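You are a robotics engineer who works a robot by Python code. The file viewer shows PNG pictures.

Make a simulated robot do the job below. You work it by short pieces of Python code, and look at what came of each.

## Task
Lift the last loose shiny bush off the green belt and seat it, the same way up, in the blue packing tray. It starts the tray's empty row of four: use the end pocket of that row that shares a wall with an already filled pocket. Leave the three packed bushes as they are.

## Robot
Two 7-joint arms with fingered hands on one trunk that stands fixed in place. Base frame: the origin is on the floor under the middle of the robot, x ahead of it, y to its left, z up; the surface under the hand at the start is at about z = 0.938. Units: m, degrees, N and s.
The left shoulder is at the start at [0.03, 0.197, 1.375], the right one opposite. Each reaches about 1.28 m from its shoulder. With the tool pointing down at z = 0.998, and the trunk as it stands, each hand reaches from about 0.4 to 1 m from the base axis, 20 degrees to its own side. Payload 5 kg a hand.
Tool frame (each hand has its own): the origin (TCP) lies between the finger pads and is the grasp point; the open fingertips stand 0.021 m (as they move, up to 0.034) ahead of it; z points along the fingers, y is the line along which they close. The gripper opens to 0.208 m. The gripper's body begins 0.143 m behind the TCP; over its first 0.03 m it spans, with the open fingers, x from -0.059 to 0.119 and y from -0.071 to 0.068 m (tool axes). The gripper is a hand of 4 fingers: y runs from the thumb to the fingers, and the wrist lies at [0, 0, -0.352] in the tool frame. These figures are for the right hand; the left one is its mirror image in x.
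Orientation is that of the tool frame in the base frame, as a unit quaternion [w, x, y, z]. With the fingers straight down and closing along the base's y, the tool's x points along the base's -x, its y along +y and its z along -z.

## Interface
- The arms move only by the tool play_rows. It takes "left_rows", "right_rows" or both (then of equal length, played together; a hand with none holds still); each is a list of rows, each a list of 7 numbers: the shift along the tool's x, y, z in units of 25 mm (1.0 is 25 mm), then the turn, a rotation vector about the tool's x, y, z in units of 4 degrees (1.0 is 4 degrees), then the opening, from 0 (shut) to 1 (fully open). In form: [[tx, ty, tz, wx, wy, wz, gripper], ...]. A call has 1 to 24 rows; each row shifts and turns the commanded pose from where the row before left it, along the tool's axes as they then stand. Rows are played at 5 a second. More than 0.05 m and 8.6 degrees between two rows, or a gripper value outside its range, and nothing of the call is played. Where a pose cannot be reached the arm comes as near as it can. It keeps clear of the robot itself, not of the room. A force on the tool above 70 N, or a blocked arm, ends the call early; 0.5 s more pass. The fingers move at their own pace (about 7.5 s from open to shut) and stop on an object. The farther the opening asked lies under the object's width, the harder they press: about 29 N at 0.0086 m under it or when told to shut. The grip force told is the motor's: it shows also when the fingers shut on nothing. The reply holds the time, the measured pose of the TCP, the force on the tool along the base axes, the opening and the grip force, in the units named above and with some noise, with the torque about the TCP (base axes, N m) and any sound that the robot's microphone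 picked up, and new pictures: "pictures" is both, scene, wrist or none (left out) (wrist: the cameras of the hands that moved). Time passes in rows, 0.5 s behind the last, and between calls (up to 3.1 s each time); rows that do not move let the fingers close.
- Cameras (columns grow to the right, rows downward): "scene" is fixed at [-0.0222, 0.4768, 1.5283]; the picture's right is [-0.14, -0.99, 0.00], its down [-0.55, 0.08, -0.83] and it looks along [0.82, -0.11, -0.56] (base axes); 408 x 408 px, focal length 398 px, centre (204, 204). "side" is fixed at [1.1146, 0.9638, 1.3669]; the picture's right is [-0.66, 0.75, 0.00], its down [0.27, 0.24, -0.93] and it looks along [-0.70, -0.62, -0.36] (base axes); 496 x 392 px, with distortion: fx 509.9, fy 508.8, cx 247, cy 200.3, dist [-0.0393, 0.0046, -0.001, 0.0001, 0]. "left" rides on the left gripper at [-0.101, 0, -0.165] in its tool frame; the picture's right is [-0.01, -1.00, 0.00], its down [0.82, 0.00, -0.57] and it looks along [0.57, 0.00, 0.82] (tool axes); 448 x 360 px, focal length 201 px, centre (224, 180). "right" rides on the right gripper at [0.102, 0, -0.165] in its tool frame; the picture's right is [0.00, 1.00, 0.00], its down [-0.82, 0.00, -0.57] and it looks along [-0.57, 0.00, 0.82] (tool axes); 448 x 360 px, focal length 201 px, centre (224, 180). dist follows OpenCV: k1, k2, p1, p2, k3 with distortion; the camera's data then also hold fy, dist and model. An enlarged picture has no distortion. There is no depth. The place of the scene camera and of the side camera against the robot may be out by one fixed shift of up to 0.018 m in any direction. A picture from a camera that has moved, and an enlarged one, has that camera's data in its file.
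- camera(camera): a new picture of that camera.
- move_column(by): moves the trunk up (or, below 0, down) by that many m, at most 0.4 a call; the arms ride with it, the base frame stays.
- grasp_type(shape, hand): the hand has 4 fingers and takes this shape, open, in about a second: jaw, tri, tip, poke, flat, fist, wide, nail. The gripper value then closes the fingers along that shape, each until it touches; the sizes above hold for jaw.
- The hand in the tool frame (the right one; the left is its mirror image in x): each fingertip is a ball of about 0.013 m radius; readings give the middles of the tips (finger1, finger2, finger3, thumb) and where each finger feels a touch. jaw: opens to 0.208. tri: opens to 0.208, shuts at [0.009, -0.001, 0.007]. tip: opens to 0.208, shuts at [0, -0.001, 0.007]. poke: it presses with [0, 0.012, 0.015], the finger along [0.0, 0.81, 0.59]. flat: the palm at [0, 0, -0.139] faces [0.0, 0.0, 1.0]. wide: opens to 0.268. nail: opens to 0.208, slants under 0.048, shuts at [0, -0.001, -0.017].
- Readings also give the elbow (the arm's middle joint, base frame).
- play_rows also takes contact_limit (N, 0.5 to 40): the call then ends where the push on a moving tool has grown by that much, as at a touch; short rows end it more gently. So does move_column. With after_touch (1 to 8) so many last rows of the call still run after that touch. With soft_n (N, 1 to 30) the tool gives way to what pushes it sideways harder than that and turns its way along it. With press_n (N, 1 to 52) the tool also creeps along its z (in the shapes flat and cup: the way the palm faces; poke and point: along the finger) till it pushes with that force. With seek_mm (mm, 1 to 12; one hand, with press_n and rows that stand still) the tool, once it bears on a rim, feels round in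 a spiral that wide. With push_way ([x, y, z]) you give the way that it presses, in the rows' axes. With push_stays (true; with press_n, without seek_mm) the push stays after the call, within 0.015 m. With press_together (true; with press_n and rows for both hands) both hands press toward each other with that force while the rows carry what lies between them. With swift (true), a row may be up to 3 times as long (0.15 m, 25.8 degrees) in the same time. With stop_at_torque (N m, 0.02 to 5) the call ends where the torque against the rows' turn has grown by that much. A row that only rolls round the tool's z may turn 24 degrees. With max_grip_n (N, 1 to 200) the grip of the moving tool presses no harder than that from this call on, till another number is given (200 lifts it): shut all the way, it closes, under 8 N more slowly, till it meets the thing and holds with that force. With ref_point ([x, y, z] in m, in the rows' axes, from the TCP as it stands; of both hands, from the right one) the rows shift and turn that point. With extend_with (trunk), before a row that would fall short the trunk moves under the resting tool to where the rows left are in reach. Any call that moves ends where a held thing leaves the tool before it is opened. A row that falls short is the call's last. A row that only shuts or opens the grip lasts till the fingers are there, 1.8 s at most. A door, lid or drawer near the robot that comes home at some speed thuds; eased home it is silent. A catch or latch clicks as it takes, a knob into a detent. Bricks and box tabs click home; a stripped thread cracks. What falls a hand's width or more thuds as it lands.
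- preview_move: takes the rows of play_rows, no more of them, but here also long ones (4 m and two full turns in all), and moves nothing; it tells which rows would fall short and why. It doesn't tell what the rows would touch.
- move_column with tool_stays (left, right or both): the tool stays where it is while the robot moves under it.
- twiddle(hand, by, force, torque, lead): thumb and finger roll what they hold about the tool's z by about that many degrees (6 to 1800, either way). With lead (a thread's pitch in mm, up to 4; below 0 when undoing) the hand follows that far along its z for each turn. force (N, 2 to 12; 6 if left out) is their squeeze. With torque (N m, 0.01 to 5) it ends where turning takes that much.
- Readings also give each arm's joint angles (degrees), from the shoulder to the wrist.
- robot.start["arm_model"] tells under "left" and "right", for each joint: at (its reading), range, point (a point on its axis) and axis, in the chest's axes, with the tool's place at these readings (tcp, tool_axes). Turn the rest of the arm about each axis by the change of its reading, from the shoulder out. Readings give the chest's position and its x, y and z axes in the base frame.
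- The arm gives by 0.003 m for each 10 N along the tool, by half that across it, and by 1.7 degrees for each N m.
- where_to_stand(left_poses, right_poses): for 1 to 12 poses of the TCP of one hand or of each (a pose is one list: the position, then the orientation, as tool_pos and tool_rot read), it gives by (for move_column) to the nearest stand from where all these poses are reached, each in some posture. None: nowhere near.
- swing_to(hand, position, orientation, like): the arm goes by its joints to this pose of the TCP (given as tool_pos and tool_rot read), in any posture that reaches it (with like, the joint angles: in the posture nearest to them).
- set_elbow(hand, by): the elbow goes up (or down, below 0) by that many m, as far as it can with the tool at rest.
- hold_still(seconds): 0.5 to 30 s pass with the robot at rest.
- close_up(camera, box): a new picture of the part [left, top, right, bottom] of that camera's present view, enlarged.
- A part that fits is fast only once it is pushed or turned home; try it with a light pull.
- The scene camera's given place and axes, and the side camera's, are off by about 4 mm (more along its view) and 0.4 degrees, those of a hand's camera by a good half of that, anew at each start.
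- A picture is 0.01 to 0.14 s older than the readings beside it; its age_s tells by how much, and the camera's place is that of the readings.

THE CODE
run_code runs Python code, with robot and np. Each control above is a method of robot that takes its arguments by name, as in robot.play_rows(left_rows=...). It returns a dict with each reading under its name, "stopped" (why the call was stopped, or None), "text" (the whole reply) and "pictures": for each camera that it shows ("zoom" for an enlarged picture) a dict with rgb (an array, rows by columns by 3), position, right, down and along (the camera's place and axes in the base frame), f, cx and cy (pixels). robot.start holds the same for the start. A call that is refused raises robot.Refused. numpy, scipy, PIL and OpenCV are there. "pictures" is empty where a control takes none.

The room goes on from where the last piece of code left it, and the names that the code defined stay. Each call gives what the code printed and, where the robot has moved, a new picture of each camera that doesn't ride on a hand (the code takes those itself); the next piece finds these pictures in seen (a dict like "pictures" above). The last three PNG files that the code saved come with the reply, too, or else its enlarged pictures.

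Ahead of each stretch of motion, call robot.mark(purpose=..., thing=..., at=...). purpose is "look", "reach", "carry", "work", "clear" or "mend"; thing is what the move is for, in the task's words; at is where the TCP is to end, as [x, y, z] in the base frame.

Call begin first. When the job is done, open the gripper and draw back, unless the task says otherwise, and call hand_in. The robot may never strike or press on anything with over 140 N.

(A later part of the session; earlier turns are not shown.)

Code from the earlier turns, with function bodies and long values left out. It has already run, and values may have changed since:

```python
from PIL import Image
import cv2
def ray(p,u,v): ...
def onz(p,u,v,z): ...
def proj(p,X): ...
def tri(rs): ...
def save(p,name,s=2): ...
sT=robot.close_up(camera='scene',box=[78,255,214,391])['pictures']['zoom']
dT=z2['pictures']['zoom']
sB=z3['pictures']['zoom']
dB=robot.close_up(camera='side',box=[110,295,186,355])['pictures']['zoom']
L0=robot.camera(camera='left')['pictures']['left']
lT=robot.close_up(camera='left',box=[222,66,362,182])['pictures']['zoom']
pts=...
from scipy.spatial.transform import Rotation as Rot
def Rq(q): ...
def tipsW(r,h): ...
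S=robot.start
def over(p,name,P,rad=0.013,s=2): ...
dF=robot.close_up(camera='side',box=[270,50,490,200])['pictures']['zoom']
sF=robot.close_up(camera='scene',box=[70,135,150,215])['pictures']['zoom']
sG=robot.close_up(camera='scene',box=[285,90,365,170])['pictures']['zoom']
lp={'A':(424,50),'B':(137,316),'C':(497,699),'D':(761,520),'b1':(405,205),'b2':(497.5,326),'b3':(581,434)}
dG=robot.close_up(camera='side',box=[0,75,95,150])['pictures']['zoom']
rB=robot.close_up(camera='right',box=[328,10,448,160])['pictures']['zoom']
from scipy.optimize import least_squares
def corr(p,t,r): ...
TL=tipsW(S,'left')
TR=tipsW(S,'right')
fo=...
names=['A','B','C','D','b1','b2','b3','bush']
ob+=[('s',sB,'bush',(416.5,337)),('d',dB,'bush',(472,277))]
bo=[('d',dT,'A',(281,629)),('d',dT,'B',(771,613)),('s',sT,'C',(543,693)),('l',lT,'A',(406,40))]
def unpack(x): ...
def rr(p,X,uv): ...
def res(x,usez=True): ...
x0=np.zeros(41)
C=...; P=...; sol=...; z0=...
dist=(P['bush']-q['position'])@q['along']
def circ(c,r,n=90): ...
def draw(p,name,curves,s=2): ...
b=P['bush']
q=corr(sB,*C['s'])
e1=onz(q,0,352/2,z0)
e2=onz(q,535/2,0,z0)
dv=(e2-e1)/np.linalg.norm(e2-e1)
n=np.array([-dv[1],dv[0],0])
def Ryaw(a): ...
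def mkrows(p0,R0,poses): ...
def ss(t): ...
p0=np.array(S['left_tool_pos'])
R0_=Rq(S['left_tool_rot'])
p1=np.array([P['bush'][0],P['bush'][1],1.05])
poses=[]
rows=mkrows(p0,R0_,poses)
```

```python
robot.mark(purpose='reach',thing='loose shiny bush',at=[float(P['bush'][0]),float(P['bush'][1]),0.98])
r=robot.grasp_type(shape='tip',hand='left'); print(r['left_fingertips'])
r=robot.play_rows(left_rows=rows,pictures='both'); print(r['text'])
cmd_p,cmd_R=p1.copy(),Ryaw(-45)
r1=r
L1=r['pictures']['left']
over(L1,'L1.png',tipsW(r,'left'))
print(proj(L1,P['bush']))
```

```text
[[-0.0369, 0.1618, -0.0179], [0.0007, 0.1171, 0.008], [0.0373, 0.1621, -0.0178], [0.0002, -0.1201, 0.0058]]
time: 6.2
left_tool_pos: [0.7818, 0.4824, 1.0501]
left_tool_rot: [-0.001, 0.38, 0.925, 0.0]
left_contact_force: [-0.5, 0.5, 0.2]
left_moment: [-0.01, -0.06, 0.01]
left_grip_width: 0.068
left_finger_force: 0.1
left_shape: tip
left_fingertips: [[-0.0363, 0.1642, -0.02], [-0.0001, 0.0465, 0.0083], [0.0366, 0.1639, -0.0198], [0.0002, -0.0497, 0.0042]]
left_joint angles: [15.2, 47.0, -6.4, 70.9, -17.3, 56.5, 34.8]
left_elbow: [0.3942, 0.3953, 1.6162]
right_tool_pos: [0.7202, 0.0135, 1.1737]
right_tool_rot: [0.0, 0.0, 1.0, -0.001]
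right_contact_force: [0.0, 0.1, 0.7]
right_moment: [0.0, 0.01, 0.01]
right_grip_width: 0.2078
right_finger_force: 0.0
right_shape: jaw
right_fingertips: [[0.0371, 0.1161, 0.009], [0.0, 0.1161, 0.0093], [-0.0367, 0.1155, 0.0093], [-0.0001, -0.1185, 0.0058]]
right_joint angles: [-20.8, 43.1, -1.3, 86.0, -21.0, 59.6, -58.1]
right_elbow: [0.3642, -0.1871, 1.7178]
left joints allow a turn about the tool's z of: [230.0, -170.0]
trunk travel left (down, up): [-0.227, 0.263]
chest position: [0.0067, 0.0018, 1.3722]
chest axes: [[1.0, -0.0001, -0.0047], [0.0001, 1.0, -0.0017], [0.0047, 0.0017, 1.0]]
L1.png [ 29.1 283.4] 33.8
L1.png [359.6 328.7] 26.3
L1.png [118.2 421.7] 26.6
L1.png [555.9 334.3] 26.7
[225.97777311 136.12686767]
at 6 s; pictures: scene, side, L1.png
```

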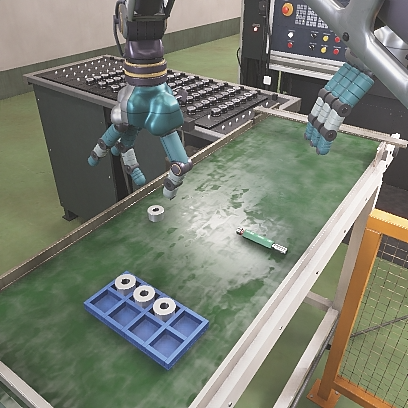

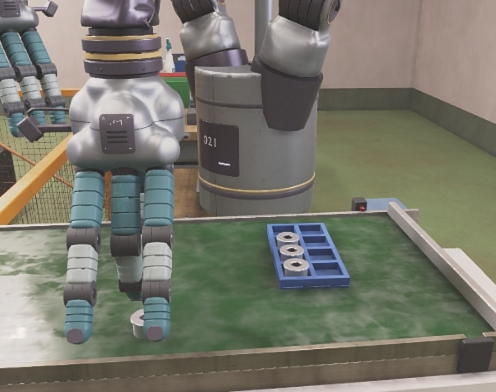

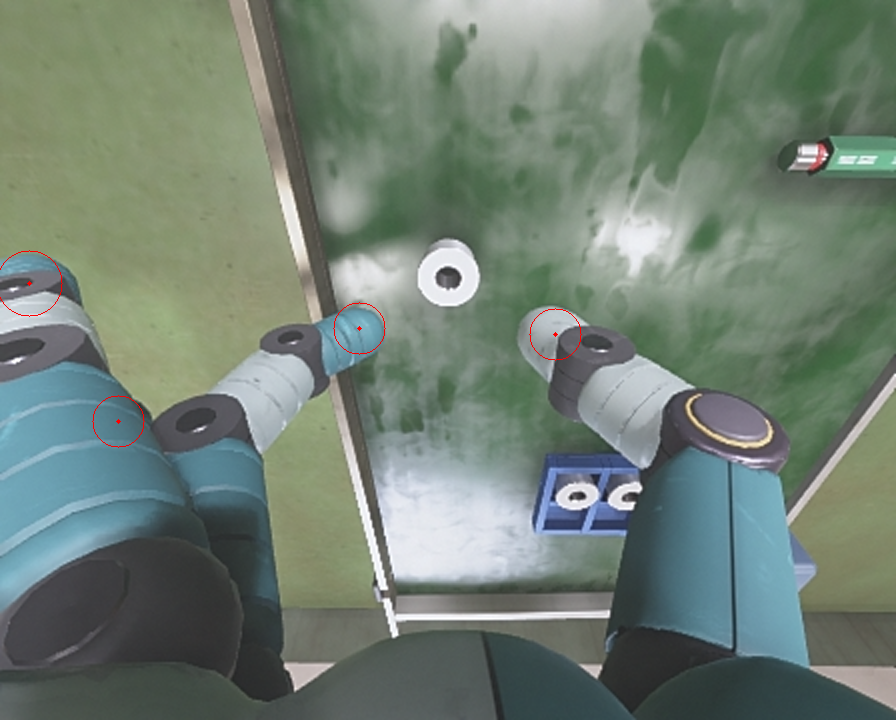

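```python
l1B=robot.close_up(camera='left',box=[187,106,262,166])['pictures']['zoom']
l1T=robot.close_up(camera='left',box=[255,215,330,275])['pictures']['zoom']
s1=robot.close_up(camera='scene',box=[120,155,195,230])['pictures']['zoom']
save(l1B,'l1B.png');save(l1T,'l1T.png');over(corr(s1,*C['s']),'s1.png',tipsW(r1,'left'))
for p in (L1,l1B,l1T): print({a:b for a,b in p.items() if a!='rgb'})
```

```text
s1.png [-49.9 -48.1] 55.2
s1.png [209.8 270.1] 59.1
s1.png [-292.5   66.7] 57.9
s1.png [538.4 394.8] 62.4
{'position': array([0.8561, 0.4131, 1.2136]), 'right': array([-0.7003, -0.7138, -0.0013]), 'down': array([-0.5855,  0.5734,  0.5731]), 'along': array([-0.4083,  0.4021, -0.8195]), 'f': 201.2, 'cx': 224.0, 'cy': 180.0, 'age_s': 0.025}
{'position': array([0.8561, 0.4131, 1.2136]), 'right': array([-0.7003, -0.7138, -0.0013]), 'down': array([-0.5855,  0.5734,  0.5731]), 'along': array([-0.4083,  0.4021, -0.8195]), 'f': 1201.6, 'cx': 221.0, 'cy': 442.8, 'age_s': 0.025}
{'position': array([0.8561, 0.4131, 1.2136]), 'right': array([-0.7003, -0.7138, -0.0013]), 'down': array([-0.5855,  0.5734,  0.5731]), 'along': array([-0.4083,  0.4021, -0.8195]), 'f': 1201.6, 'cx': -185.2, 'cy': -208.3, 'age_s': 0.025}
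at 6 s; pictures: l1B.png, l1T.png, s1.png
```

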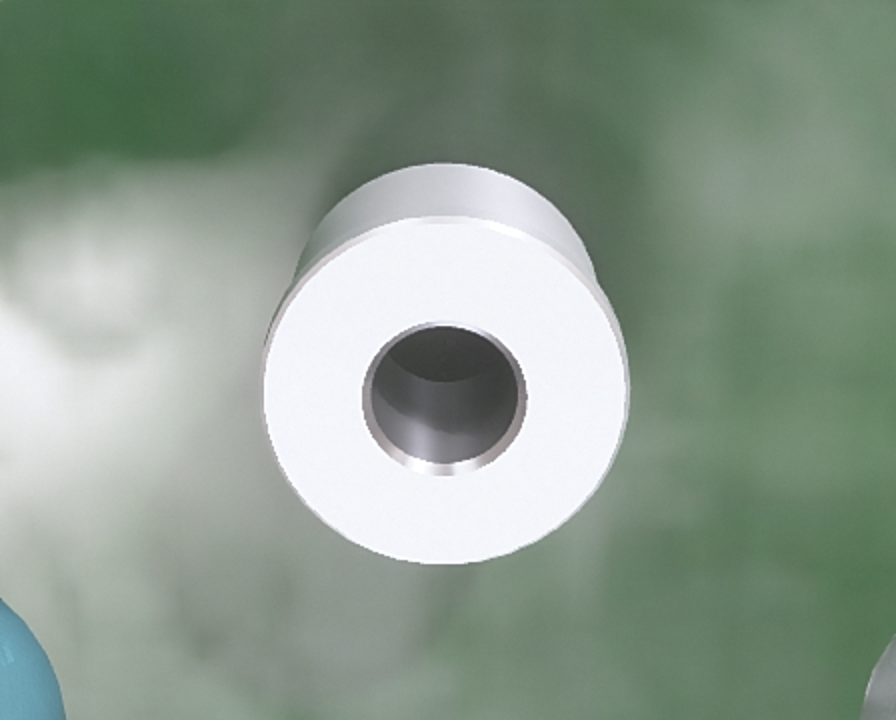

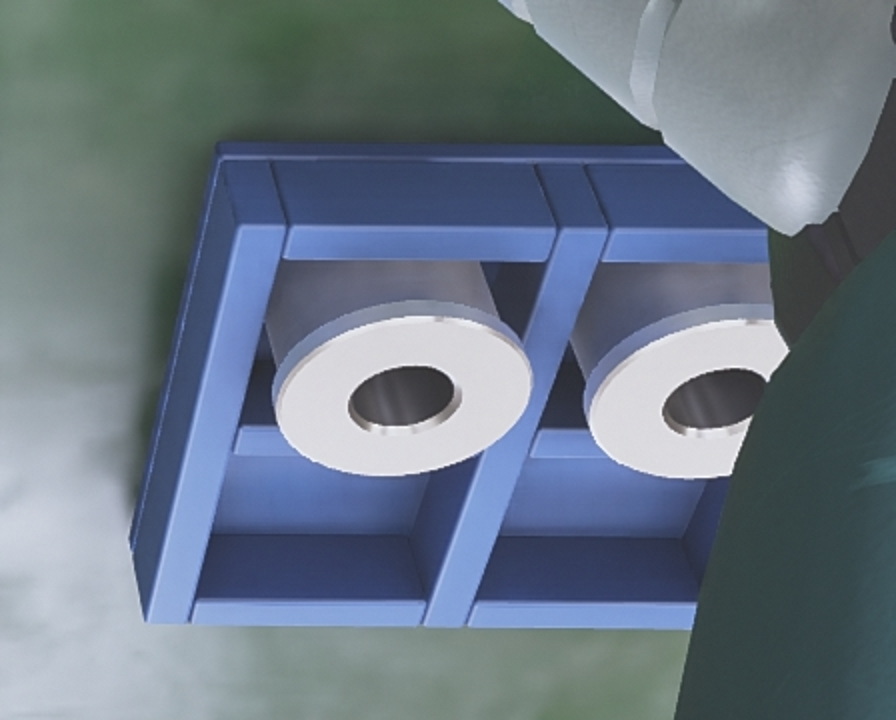

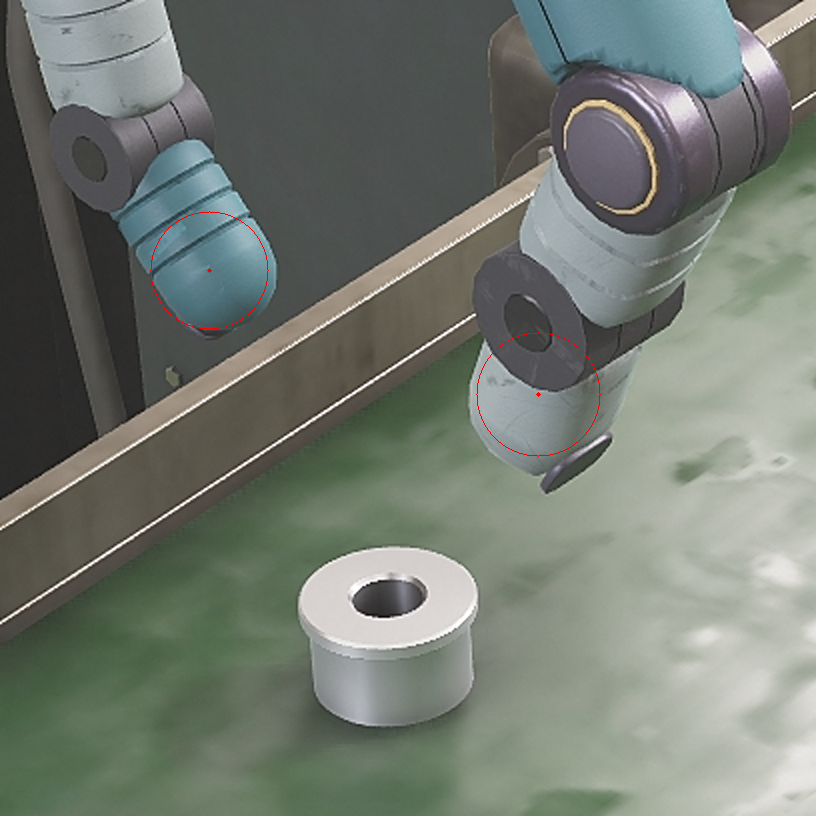

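```python
def camM(p): return np.c_[p['right'],p['down'],p['along']]
ob2=[(('l0' if c=='l' else c),p,k,uv) for c,p,k,uv in ob]+[('l1',l1B,'bush',(444.8,400)),('l1',l1T,'A',(238,225)),('l1',l1T,'B',(144,623)),('l1',l1T,'b1',(404.5,400.5)),('l1',l1T,'b2',(720,403.5))]
bo2=[(('l0' if c=='l' else c),p,k,uv) for c,p,k,uv in bo]+[('l1',l1T,'A',(217,142))]
T1=tipsW(r1,'left')
fo2=fo+[('s',s1,T1[1],(213,271)),('s',s1,T1[3],(541,400))]
edges=[('l1',l1B,(262.5,385)),('l1',l1B,(630,388)),('d',dB,(274.5,310)),('d',dB,(669,265)),('s',sB,(304.5,351)),('s',sB,(530,336))]
def unpack2(x):
    _,P,z0=unpack(x[:41]); sh=x[:3]
    def cam(c,p):
        if c=='s': return corr(p,sh+x[3:6],x[6:9])
        if c=='d': return corr(p,sh+x[9:12],x[12:15])
        M=camM(p); t=M@x[15:18]; w=M@x[18:21]
        if c=='l0': t=t+x[41:44]; w=w+x[44:47]
        if c=='l1': t=t+x[47:50]; w=w+x[50:53]
        return corr(p,t,w)
    return cam,P,z0,x[53]
def res2(x):
    cam,P,z0,rf=unpack2(x); r=[x[:3]/0.01,x[3:6]/0.003,x[6:9]/0.005,x[9:12]/0.003,x[12:15]/0.005,x[15:18]/0.002,x[18:21]/0.003,x[41:44]/0.0005,x[44:47]/0.001,x[47:50]/0.0005,x[50:53]/0.001]
    for c,p,X,uv in fo2: r.append(rr(cam(c,p),X,uv)/0.0015)
    for c,p,k,uv in ob2: r.append(rr(cam(c,p),P[k],uv)/0.0004)
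    for c,p,k,uv in bo2: r.append(rr(cam(c,p),np.array([*P[k][:2],z0]),uv)/0.0004)
    for c,p,uv in edges: r.append([(np.linalg.norm((onz(cam(c,p),uv[0]/2,uv[1]/2,P['bush'][2]-0.0008)-P['bush'])[:2])-rf)/0.00015])
    return np.concatenate(r)
sol2=least_squares(res2,np.r_[sol.x,np.zeros(12),0.02],x_scale=0.001)
cam,P,z0,rf=unpack2(sol2.x); sd=np.sqrt(np.diag(np.linalg.inv(sol2.jac.T@sol2.jac)))
print(sol2.cost,z0,rf,{k:v.round(4) for k,v in P.items()});print(sol2.x[:21].round(4),sol2.x[41:].round(4));print(sd[35:41])
print(onz(l1B,444.8/2,200,P['bush'][2]))
```

```text
16.549984962077474 0.9507462495635902 0.019927371936652956 {'A': array([0.5835, 0.5475, 0.9677]), 'B': array([0.5079, 0.6236, 0.9677]), 'C': array([0.3619, 0.4774, 0.9677]), 'D': array([0.4378, 0.4018, 0.9677]), 'b1': array([0.5434, 0.5476, 0.9778]), 'b2': array([0.508 , 0.5126, 0.9778]), 'b3': array([0.473 , 0.4775, 0.9778]), 'bush': array([0.7837, 0.4824, 0.9739])}
[ 0.0012 -0.0039 -0.007  -0.0004  0.0007  0.0014 -0.0021 -0.0001  0.004
  0.0005 -0.001  -0.002  -0.0008 -0.0033  0.0037  0.0009 -0.0022 -0.0037
  0.0017 -0.0006 -0.0011] [-0.0001  0.0003  0.0001  0.0003  0.0001 -0.0002  0.     -0.0005  0.
 -0.0003 -0.0001  0.0003  0.0199]
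[0.00081332 0.00055253 0.00068362 0.00066029 0.00069281 0.00071551]
[0.78158562 0.48623006 0.97394448]
at 6 s; pictures: none, as the robot has not moved
```

```python
def pose(r): return np.array(r['left_tool_pos']),Rq(r['left_tool_rot'])
def line(p0,R0,p1,R1,n,g):
    w=Rot.from_matrix(R0.T@R1).as_rotvec()
    return [(p0+(np.array(p1)-p0)*ss(i/n),R0@Rot.from_rotvec(w*ss(i/n)).as_matrix(),g) for i in range(1,n+1)]
Rg=Ryaw(-45)@Rot.from_euler('x',-2.3,degrees=True).as_matrix()
pg=P['bush']+np.array([0,0,0.0008])-Rg@np.array([0,-0.0005,0.0065])
print(pg)
pc,Rc=pose(r1)
robot.mark(purpose='reach',thing='loose shiny bush',at=pg.tolist())
r2=robot.play_rows(left_rows=mkrows(pc,Rc,line(pc,Rc,pg,Rg,9,0.26)),pictures='wrist'); print(r2['text'])
l2=robot.close_up(camera='left',box=[168,120,280,210])['pictures']['zoom']
s2=robot.close_up(camera='scene',box=[122,175,190,243])['pictures']['zoom']
d2=robot.close_up(camera='side',box=[105,285,191,353])['pictures']['zoom']
T=tipsW(r2,'left')[[1,3]];print(T)
over(cam('l',l2),'l2.png',T);over(cam('s',s2),'s2.png',T);over(cam('d',d2),'d2.png',T)
print(proj(cam('l',l2),P['bush'])*2)
```

```text
[0.78387015 0.48257922 0.98125931]
time: 9.1
left_tool_pos: [0.7847, 0.4825, 0.984]
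left_tool_rot: [0.008, 0.383, 0.923, 0.019]
left_contact_force: [1.0, 0.9, -0.2]
left_moment: [0.0, 0.01, -0.03]
left_grip_width: 0.0548
left_finger_force: 0.1
left_shape: tip
left_fingertips: [[-0.0363, 0.1642, -0.02], [-0.0003, 0.0398, 0.0081], [0.0366, 0.1639, -0.0198], [-0.001, -0.0427, 0.0065]]
left_joint angles: [16.1, 50.3, -6.6, 74.1, -19.9, 48.0, 36.8]
left_elbow: [0.4065, 0.4016, 1.5929]
right_tool_pos: [0.7201, 0.0135, 1.1737]
right_tool_rot: [0.0, 0.0, 1.0, -0.001]
right_contact_force: [0.1, -0.3, 0.1]
right_moment: [0.0, -0.04, 0.01]
right_grip_width: 0.2078
right_finger_force: 0.1
right_shape: jaw
right_fingertips: [[0.0371, 0.1161, 0.009], [0.0, 0.1161, 0.0093], [-0.0367, 0.1155, 0.0093], [-0.0001, -0.1185, 0.0058]]
right_joint angles: [-20.8, 43.2, -1.3, 86.0, -21.0, 59.5, -58.1]
right_elbow: [0.367, -0.187, 1.7172]
left joints allow a turn about the tool's z of: [230.0, -180.0]
trunk travel left (down, up): [-0.227, 0.263]
chest position: [0.0066, 0.0025, 1.3739]
chest axes: [[1.0, 0.0, -0.0045], [0.0, 1.0, -0.0016], [0.0045, 0.0016, 1.0]]
[[0.81330376 0.51060589 0.97754837]
 [0.75539139 0.45185043 0.97574473]]
l2.png [122.8 374.4] 103.5
l2.png [782.2 379. ] 104.3
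s2.png [261.1 333.3] 62.9
s2.png [563.2 479.5] 65.6
d2.png [415.2 544.7] 118.7
d2.png [504.5 150.9] 105.6
[449.02555187 374.35562349]
at 9 s; pictures: scene, side, l2.png, s2.png, d2.png
```

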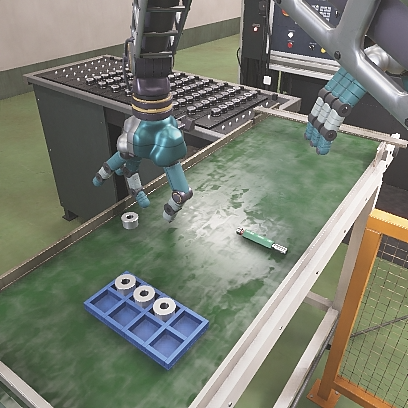

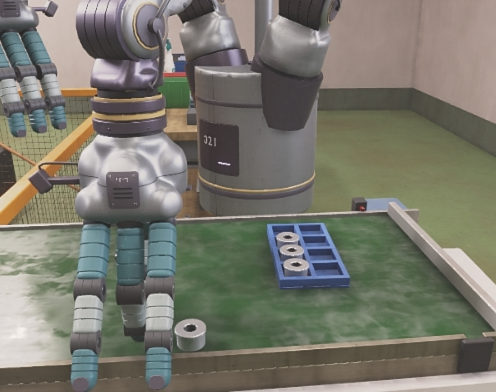

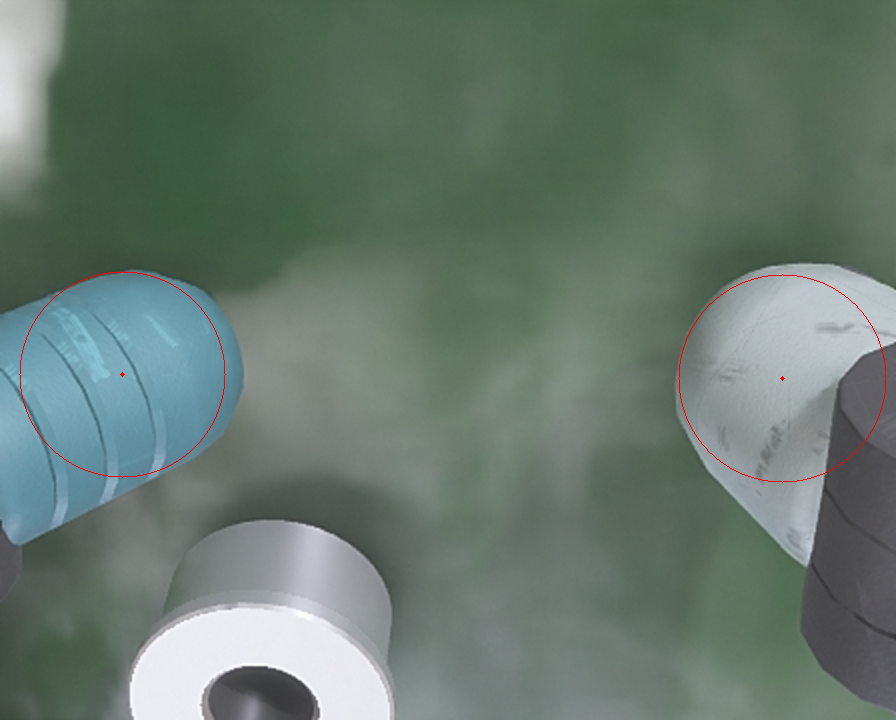

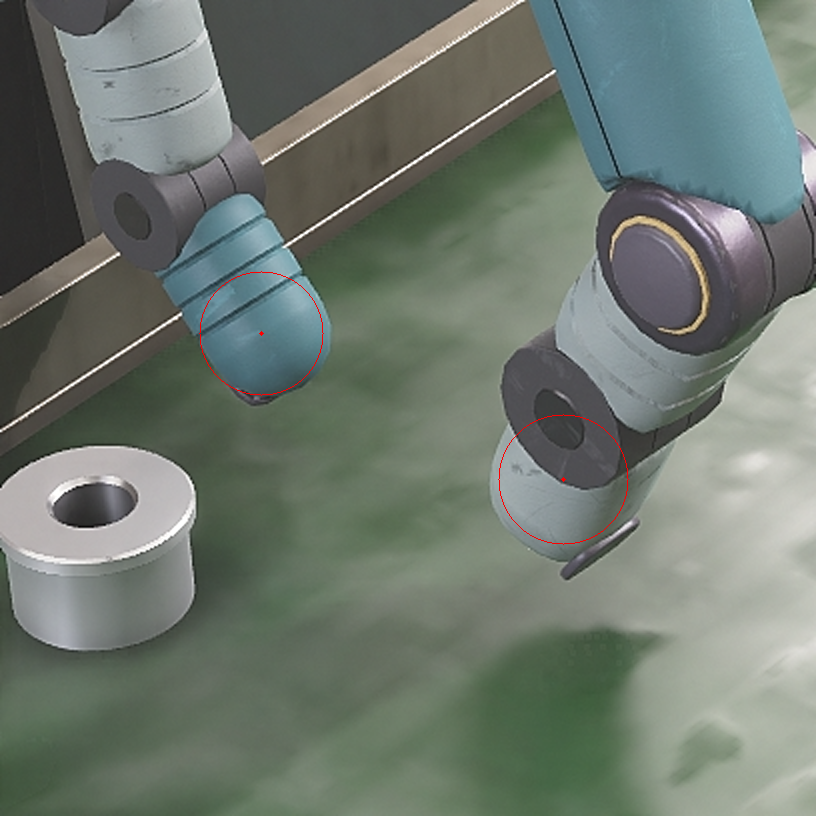

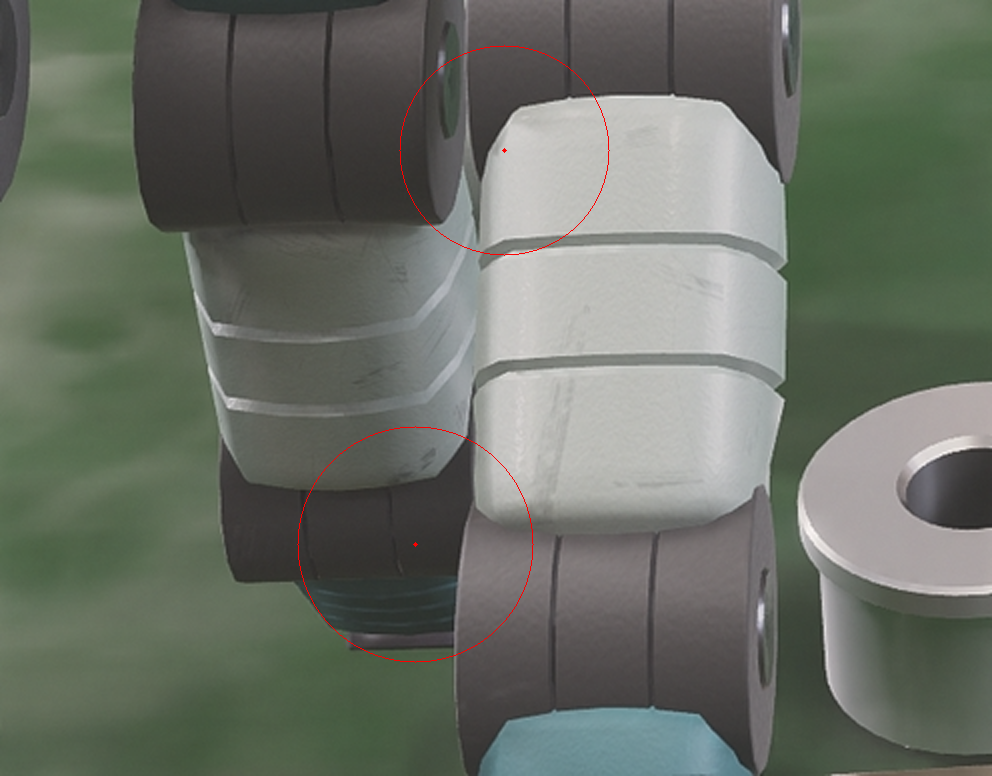

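```python
save(r2['pictures']['left'],'L2.png')
l2B=robot.close_up(camera='left',box=[163,175,238,235])['pictures']['zoom']
s2B=robot.close_up(camera='scene',box=[96,186,164,254])['pictures']['zoom']
d2B=robot.close_up(camera='side',box=[150,300,236,368])['pictures']['zoom']
sT2=robot.close_up(camera='scene',box=[78,255,214,391])['pictures']['zoom']
print(cv2.phaseCorrelate(sT['rgb'][...,2].astype(np.float32),sT2['rgb'][...,2].astype(np.float32)))
save(l2B,'l2B.png');save(s2B,'s2B.png');save(d2B,'d2B.png')
print(l2B['position'],r2['pictures']['left']['position'])
```

```text
((0.006062817665167586, 0.061410809258177323), 0.9777392048199645)
[0.851  0.4063 1.1476] [0.851  0.4063 1.1476]
at 9 s; pictures: l2B.png, s2B.png, d2B.png
```

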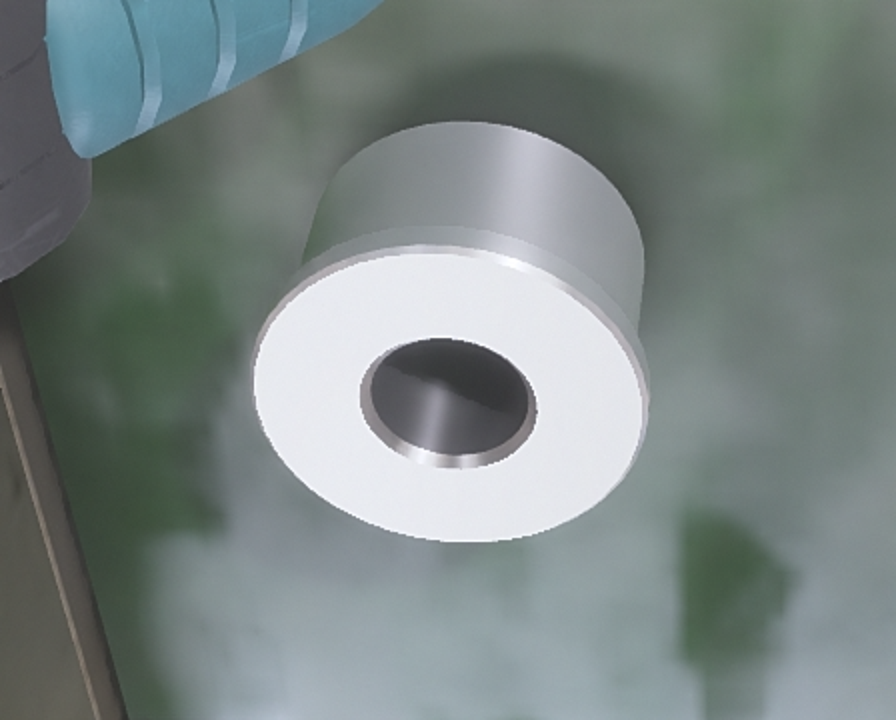

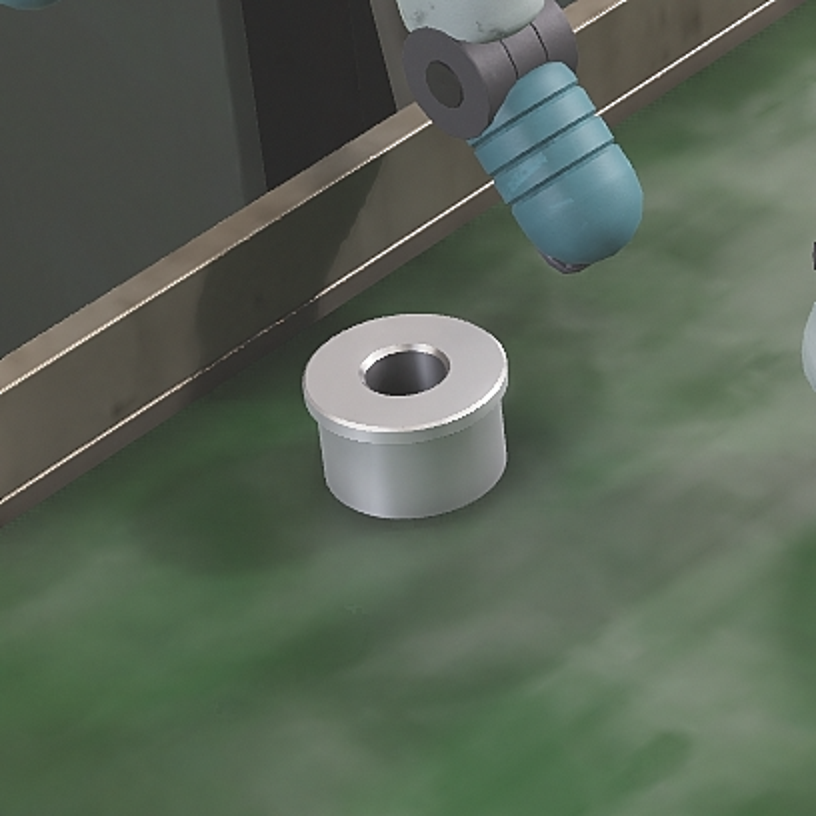

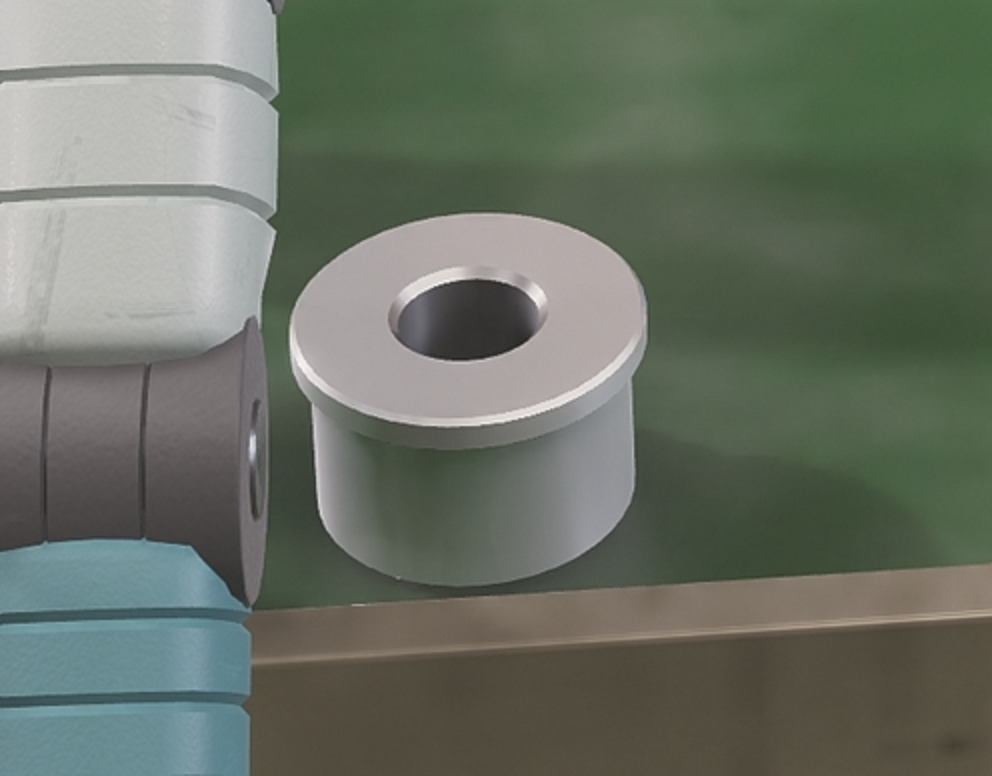

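```python
o3=[(cam('l',l2B),449/2,403.5/2),(cam('s',s2B),405/2,369/2),(cam('d',d2B),468.5/2,312.5/2)]
print(tri([ray(*o) for o in o3]))
for o in o3: print(onz(*o,P['bush'][2]))
B2=tri([ray(*o) for o in o3])[0]
q=cam('s',s2B)
e1=onz(q,0,526/2,z0);e2=onz(q,812/2,0,z0);dv=(e2-e1)/np.linalg.norm(e2-e1);n=np.array([-dv[1],dv[0],0]);print(n,'rail dist',(e1-B2)@n)
# inner top edge of the rail from two views
def plane(p,a,b):
    o,d1=ray(p,a[0]/2,a[1]/2);_,d2=ray(p,b[0]/2,b[1]/2);m=np.cross(d1,d2);m/=np.linalg.norm(m);return m,m@o
m1,c1=plane(q,(0,391),(627,0));m2,c2=plane(cam('d',d2B),(255,610),(992,564))
X=np.linalg.solve(np.array([m1,m2,dv]),[c1,c2,dv@B2]);print('rail top inner',X,(X-B2)@n)
pc,Rc=pose(r2);print('in tool',Rc.T@(B2-pc))
```

```text
(array([0.76175855, 0.54400677, 0.9741271 ]), [np.float64(0.0005486378787625131), np.float64(0.00044132095552224616), np.float64(0.00037584676738606414)])
[0.76192565 0.54345736 0.97394448]
[0.76272673 0.54424771 0.97394448]
[0.76127282 0.54401554 0.97394448]
[0.68378698 0.72968169 0.        ] rail dist 0.05288465502815483
rail top inner [0.79946121 0.58423998 0.97823595] 0.05513802379686748
in tool [0.05975043 0.02676455 0.01097325]
at 9 s; pictures: none, as the robot has not moved
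```

```python
B2=np.array([0.7619,0.5437,0.974])
Rg=Ryaw(0)@Rot.from_euler('x',-1.2,degrees=True).as_matrix()
pg=B2+np.array([0,0,0.0005])-Rg@np.array([-0.0004,-0.0005,0.007])
pc,Rc=pose(r2)
w=Rot.from_matrix(Rc.T@Rg).as_rotvec()
N=16;poses=[]
for i in range(1,N+1):
    t=i/N; s=ss(np.clip((t-0.1)/0.65,0,1))
    p=pc+(pg-pc)*s
    up=ss(min(t/0.32,1))*(1-ss(np.clip((t-0.58)/0.42,0,1)))
    p[2]+=0.032*up
    R=Rc@Rot.from_rotvec(w*s).as_matrix()
    poses.append((p,R,0.26))
    T=p+np.array(r2['left_fingertips'])@R.T
    dd=[np.hypot(max(np.linalg.norm((X-B2)[:2])-0.02,0),max(X[2]-B2[2],0))-0.015 for X in T[[1,3]]]
    dr=[np.hypot(max(abs((X-B2)@n-0.06)-0.007,0),max(X[2]-0.978,0))-0.015 for X in T]
    print(i,p.round(3),np.round(dd,4),np.round(min(dr),4))
rows=mkrows(pc,Rc,poses)
pv=robot.preview_move(left_rows=rows)['text'];print(pv)
assert 'every row is in reach' in pv
robot.mark(purpose='reach',thing='loose shiny bush',at=pg.tolist())
r3=robot.play_rows(left_rows=rows,pictures='wrist'); print(pg);print(r3['text'])
l3=robot.close_up(camera='left',box=[168,120,280,210])['pictures']['zoom']
s3=robot.close_up(camera='scene',box=[96,186,164,254])['pictures']['zoom']
d3=robot.close_up(camera='side',box=[140,285,246,368])['pictures']['zoom']
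T=tipsW(r3,'left')[[1,3]];print(T)
over(cam('l',l3),'l3.png',T);over(cam('s',s3),'s3.png',T);over(cam('d',d3),'d3.png',T)
print(proj(cam('l',l3),B2)*2)
```

```text
1 [0.785 0.482 0.987] [0.0267 0.0572] 0.0271
2 [0.785 0.483 0.995] [0.0282 0.058 ] 0.0281
3 [0.784 0.486 1.004] [0.0288 0.0585] 0.03
4 [0.782 0.491 1.012] [0.0284 0.058 ] 0.0318
5 [0.779 0.498 1.015] [0.0258 0.0552] 0.0317
6 [0.776 0.506 1.015] [0.0216 0.0498] 0.0292
7 [0.772 0.515 1.015] [0.0195 0.0438] 0.0269
8 [0.769 0.524 1.014] [0.0188 0.0377] 0.025
9 [0.766 0.532 1.014] [0.0192 0.0322] 0.0236
10 [0.764 0.538 1.013] [0.0198 0.027 ] 0.0218
11 [0.762 0.542 1.008] [0.018 0.021] 0.0182
12 [0.762 0.544 1.002] [0.014  0.0153] 0.014
13 [0.762 0.544 0.995] [0.0095 0.011 ] 0.0106
14 [0.762 0.544 0.988] [0.0065 0.0083] 0.0088
15 [0.762 0.544 0.983] [0.0054 0.0073] 0.0087
16 [0.762 0.544 0.982] [0.0053 0.0072] 0.0087
every row is in reach
left fingertips at the last pose, as now bent (base frame): [[0.799, 0.706, 1.005], [0.761, 0.583, 0.974], [0.725, 0.707, 1.005], [0.761, 0.5, 0.974]]
[0.7615     0.54405329 0.98150894]
time: 12.6
left_tool_pos: [0.7612, 0.5437, 0.9818]
left_tool_rot: [0.0, 0.003, 1.0, 0.01]
left_contact_force: [0.7, 0.1, 0.3]
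left_moment: [-0.03, 0.03, -0.01]
left_grip_width: 0.0548
left_finger_force: 0.1
left_shape: tip
left_fingertips: [[-0.0363, 0.1642, -0.02], [-0.0003, 0.0398, 0.0081], [0.0366, 0.1639, -0.0198], [-0.001, -0.0427, 0.0065]]
left_joint angles: [15.3, 51.1, -16.4, 71.0, -8.5, 49.9, 69.9]
left_elbow: [0.4096, 0.401, 1.588]
right_tool_pos: [0.7204, 0.0136, 1.1735]
right_tool_rot: [0.0, 0.0, 1.0, -0.001]
right_contact_force: [0.6, 0.4, 0.0]
right_moment: [0.03, 0.03, 0.02]
right_grip_width: 0.2078
right_finger_force: 0.1
right_shape: jaw
right_fingertips: [[0.0371, 0.1161, 0.009], [0.0, 0.1161, 0.0093], [-0.0367, 0.1155, 0.0093], [-0.0001, -0.1185, 0.0058]]
right_joint angles: [-20.8, 43.1, -1.3, 86.0, -21.0, 59.5, -58.2]
right_elbow: [0.3665, -0.188, 1.7187]
left joints allow a turn about the tool's z of: [270.0, -130.0]
trunk travel left (down, up): [-0.227, 0.263]
chest position: [0.0068, 0.0028, 1.3739]
chest axes: [[1.0, 0.0, -0.0047], [0.0, 1.0, -0.0018], [0.0047, 0.0018, 1.0]]
[[0.76173925 0.58365151 0.97449752]
 [0.7619442  0.50113329 0.97444733]]
l3.png [133.8 374.3] 102.7
l3.png [788.3 379.7] 103.5
s3.png [201.8 384.9] 66.2
s3.png [624.8 352.7] 65.5
d3.png [673.8 512.4] 98.7
d3.png [266.1 275.4] 91.1
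[449.54711894 374.5302443 ]
at 13 s; pictures: scene, side, l3.png, s3.png, d3.png
```

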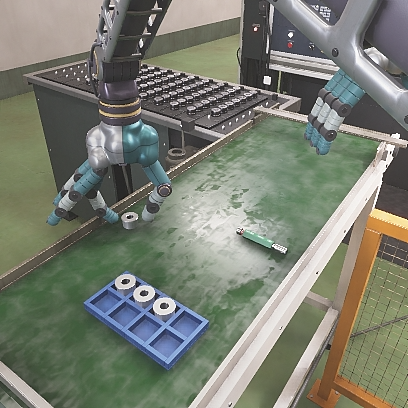

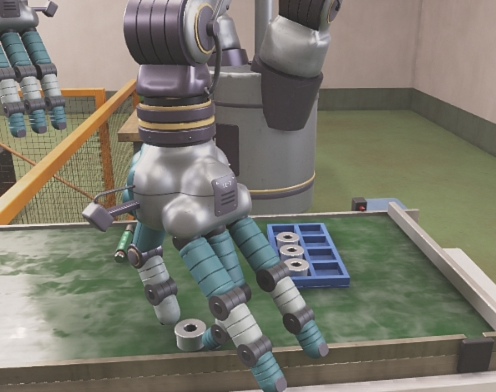

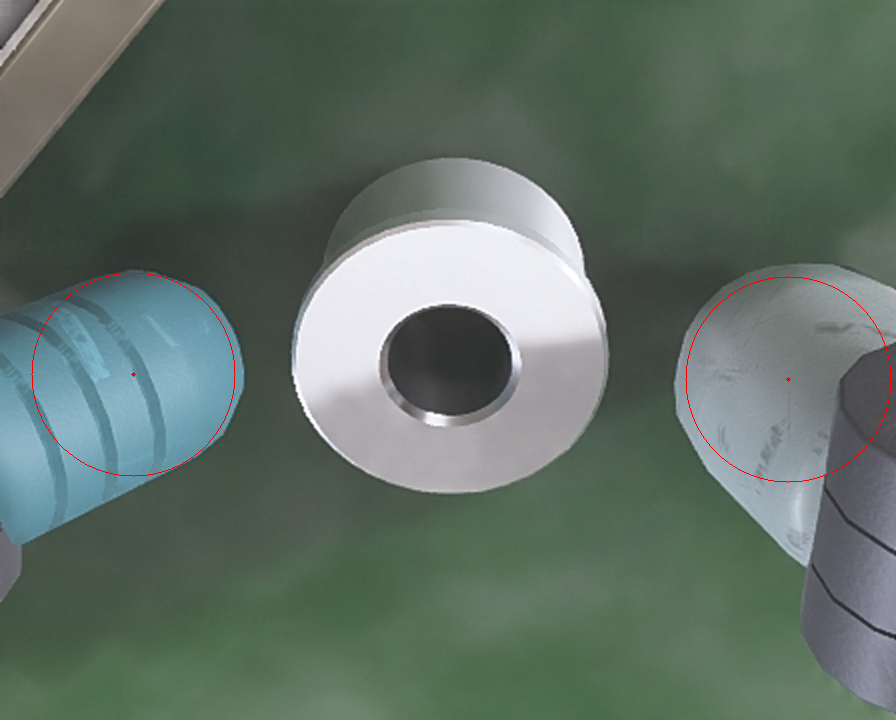

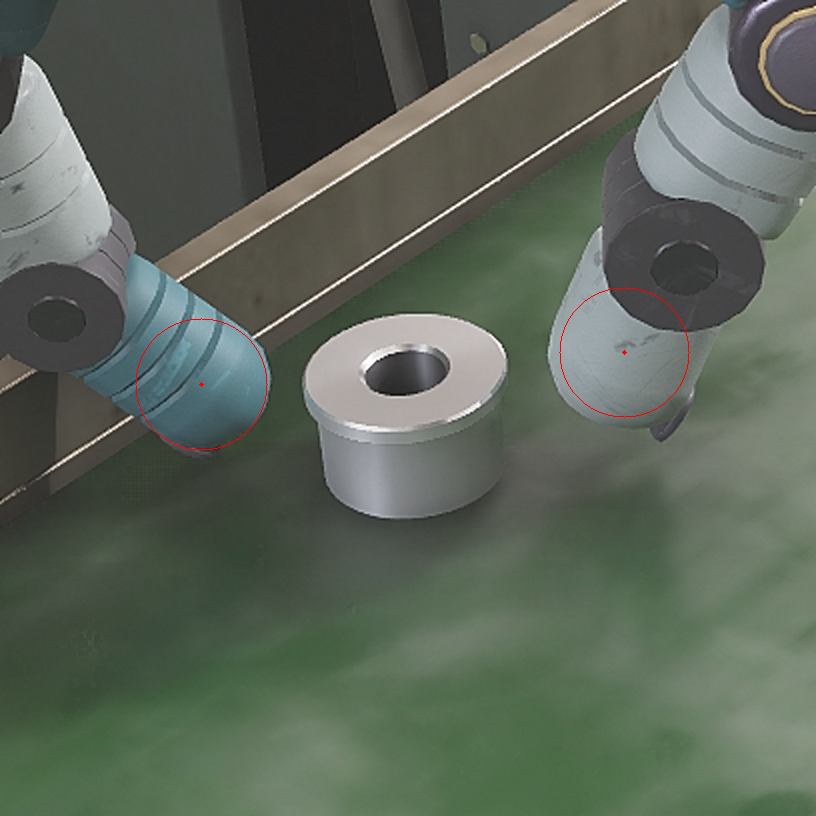

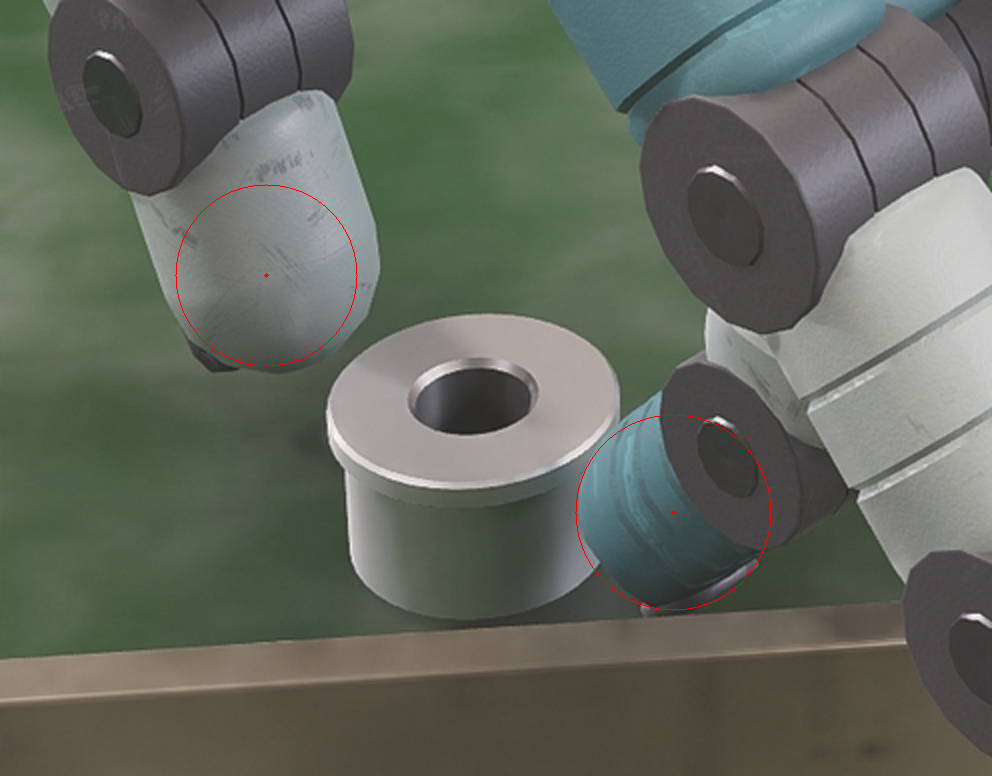

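```python
rows=[[-0.001/0.025,0.0006/0.025,0,0,0,0,0.0]]+[[0,0,0,0,0,0,0.0]]*3
r4=robot.play_rows(left_rows=rows,max_grip_n=12); print(r4['text'])
def look(r,sbox,dbox,tag):
    l=robot.close_up(camera='left',box=[168,120,280,210])['pictures']['zoom']
    s=robot.close_up(camera='scene',box=sbox)['pictures']['zoom']
    d=robot.close_up(camera='side',box=dbox)['pictures']['zoom']
    T=tipsW(r,'left')[[1,3]];print(T)
    over(cam('l',l),'l%s.png'%tag,T);over(cam('s',s),'s%s.png'%tag,T);over(cam('d',d),'d%s.png'%tag,T)
    return l,s,d
l4,s4,d4=look(r4,[96,186,164,254],[140,285,246,368],4)
```

```text
time: 13.9
left_tool_pos: [0.7634, 0.5442, 0.9822]
left_tool_rot: [0.0, 0.003, 1.0, 0.01]
left_contact_force: [0.4, 0.9, -0.3]
left_mean force: [-0.16, 0.44, -0.1]
left_moment: [0.01, 0.02, -0.02]
left_grip_width: 0.035
left_finger_force: 11.5
left_shape: tip
left_fingertips: [[-0.0364, 0.1581, -0.0143], [0.0008, 0.0297, 0.0075], [0.037, 0.1583, -0.0144], [-0.0001, -0.0334, 0.0049]]
left_touch: [-, [0.0001, 0.0201, 0.0081], -, [0.001, -0.0202, 0.0077]]
left_joint angles: [15.3, 51.3, -16.4, 70.6, -8.5, 50.0, 69.9]
left_elbow: [0.4124, 0.3966, 1.5855]
right_tool_pos: [0.7204, 0.0136, 1.1735]
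right_tool_rot: [0.0, 0.0, 1.0, -0.001]
right_contact_force: [0.2, -0.4, -1.4]
right_mean force: [-0.21, 0.16, 0.24]
right_moment: [0.0, -0.01, 0.0]
right_grip_width: 0.2078
right_finger_force: 0.0
right_shape: jaw
right_fingertips: [[0.0371, 0.1161, 0.009], [0.0, 0.1161, 0.0093], [-0.0367, 0.1155, 0.0093], [-0.0001, -0.1185, 0.0058]]
right_joint angles: [-20.8, 43.2, -1.3, 86.0, -21.0, 59.5, -58.2]
right_elbow: [0.3665, -0.188, 1.7187]
left joints allow a turn about the tool's z of: [270.0, -130.0]
trunk travel left (down, up): [-0.227, 0.263]
chest position: [0.0068, 0.0028, 1.3739]
chest axes: [[1.0, 0.0, -0.0047], [0.0, 1.0, -0.0018], [0.0047, 0.0018, 1.0]]
[[0.76277864 0.57404831 0.97529548]
 [0.76329991 0.51090467 0.97663305]]
l4.png [221.1 381.5] 103.6
l4.png [727.4 390. ] 104.9
s4.png [251.2 374.8] 66.1
s4.png [574.2 343.5] 65.6
d4.png [617.2 481.3] 97.9
d4.png [302.7 292.7] 92.2
at 14 s; pictures: scene, side, l4.png, s4.png, d4.png
```

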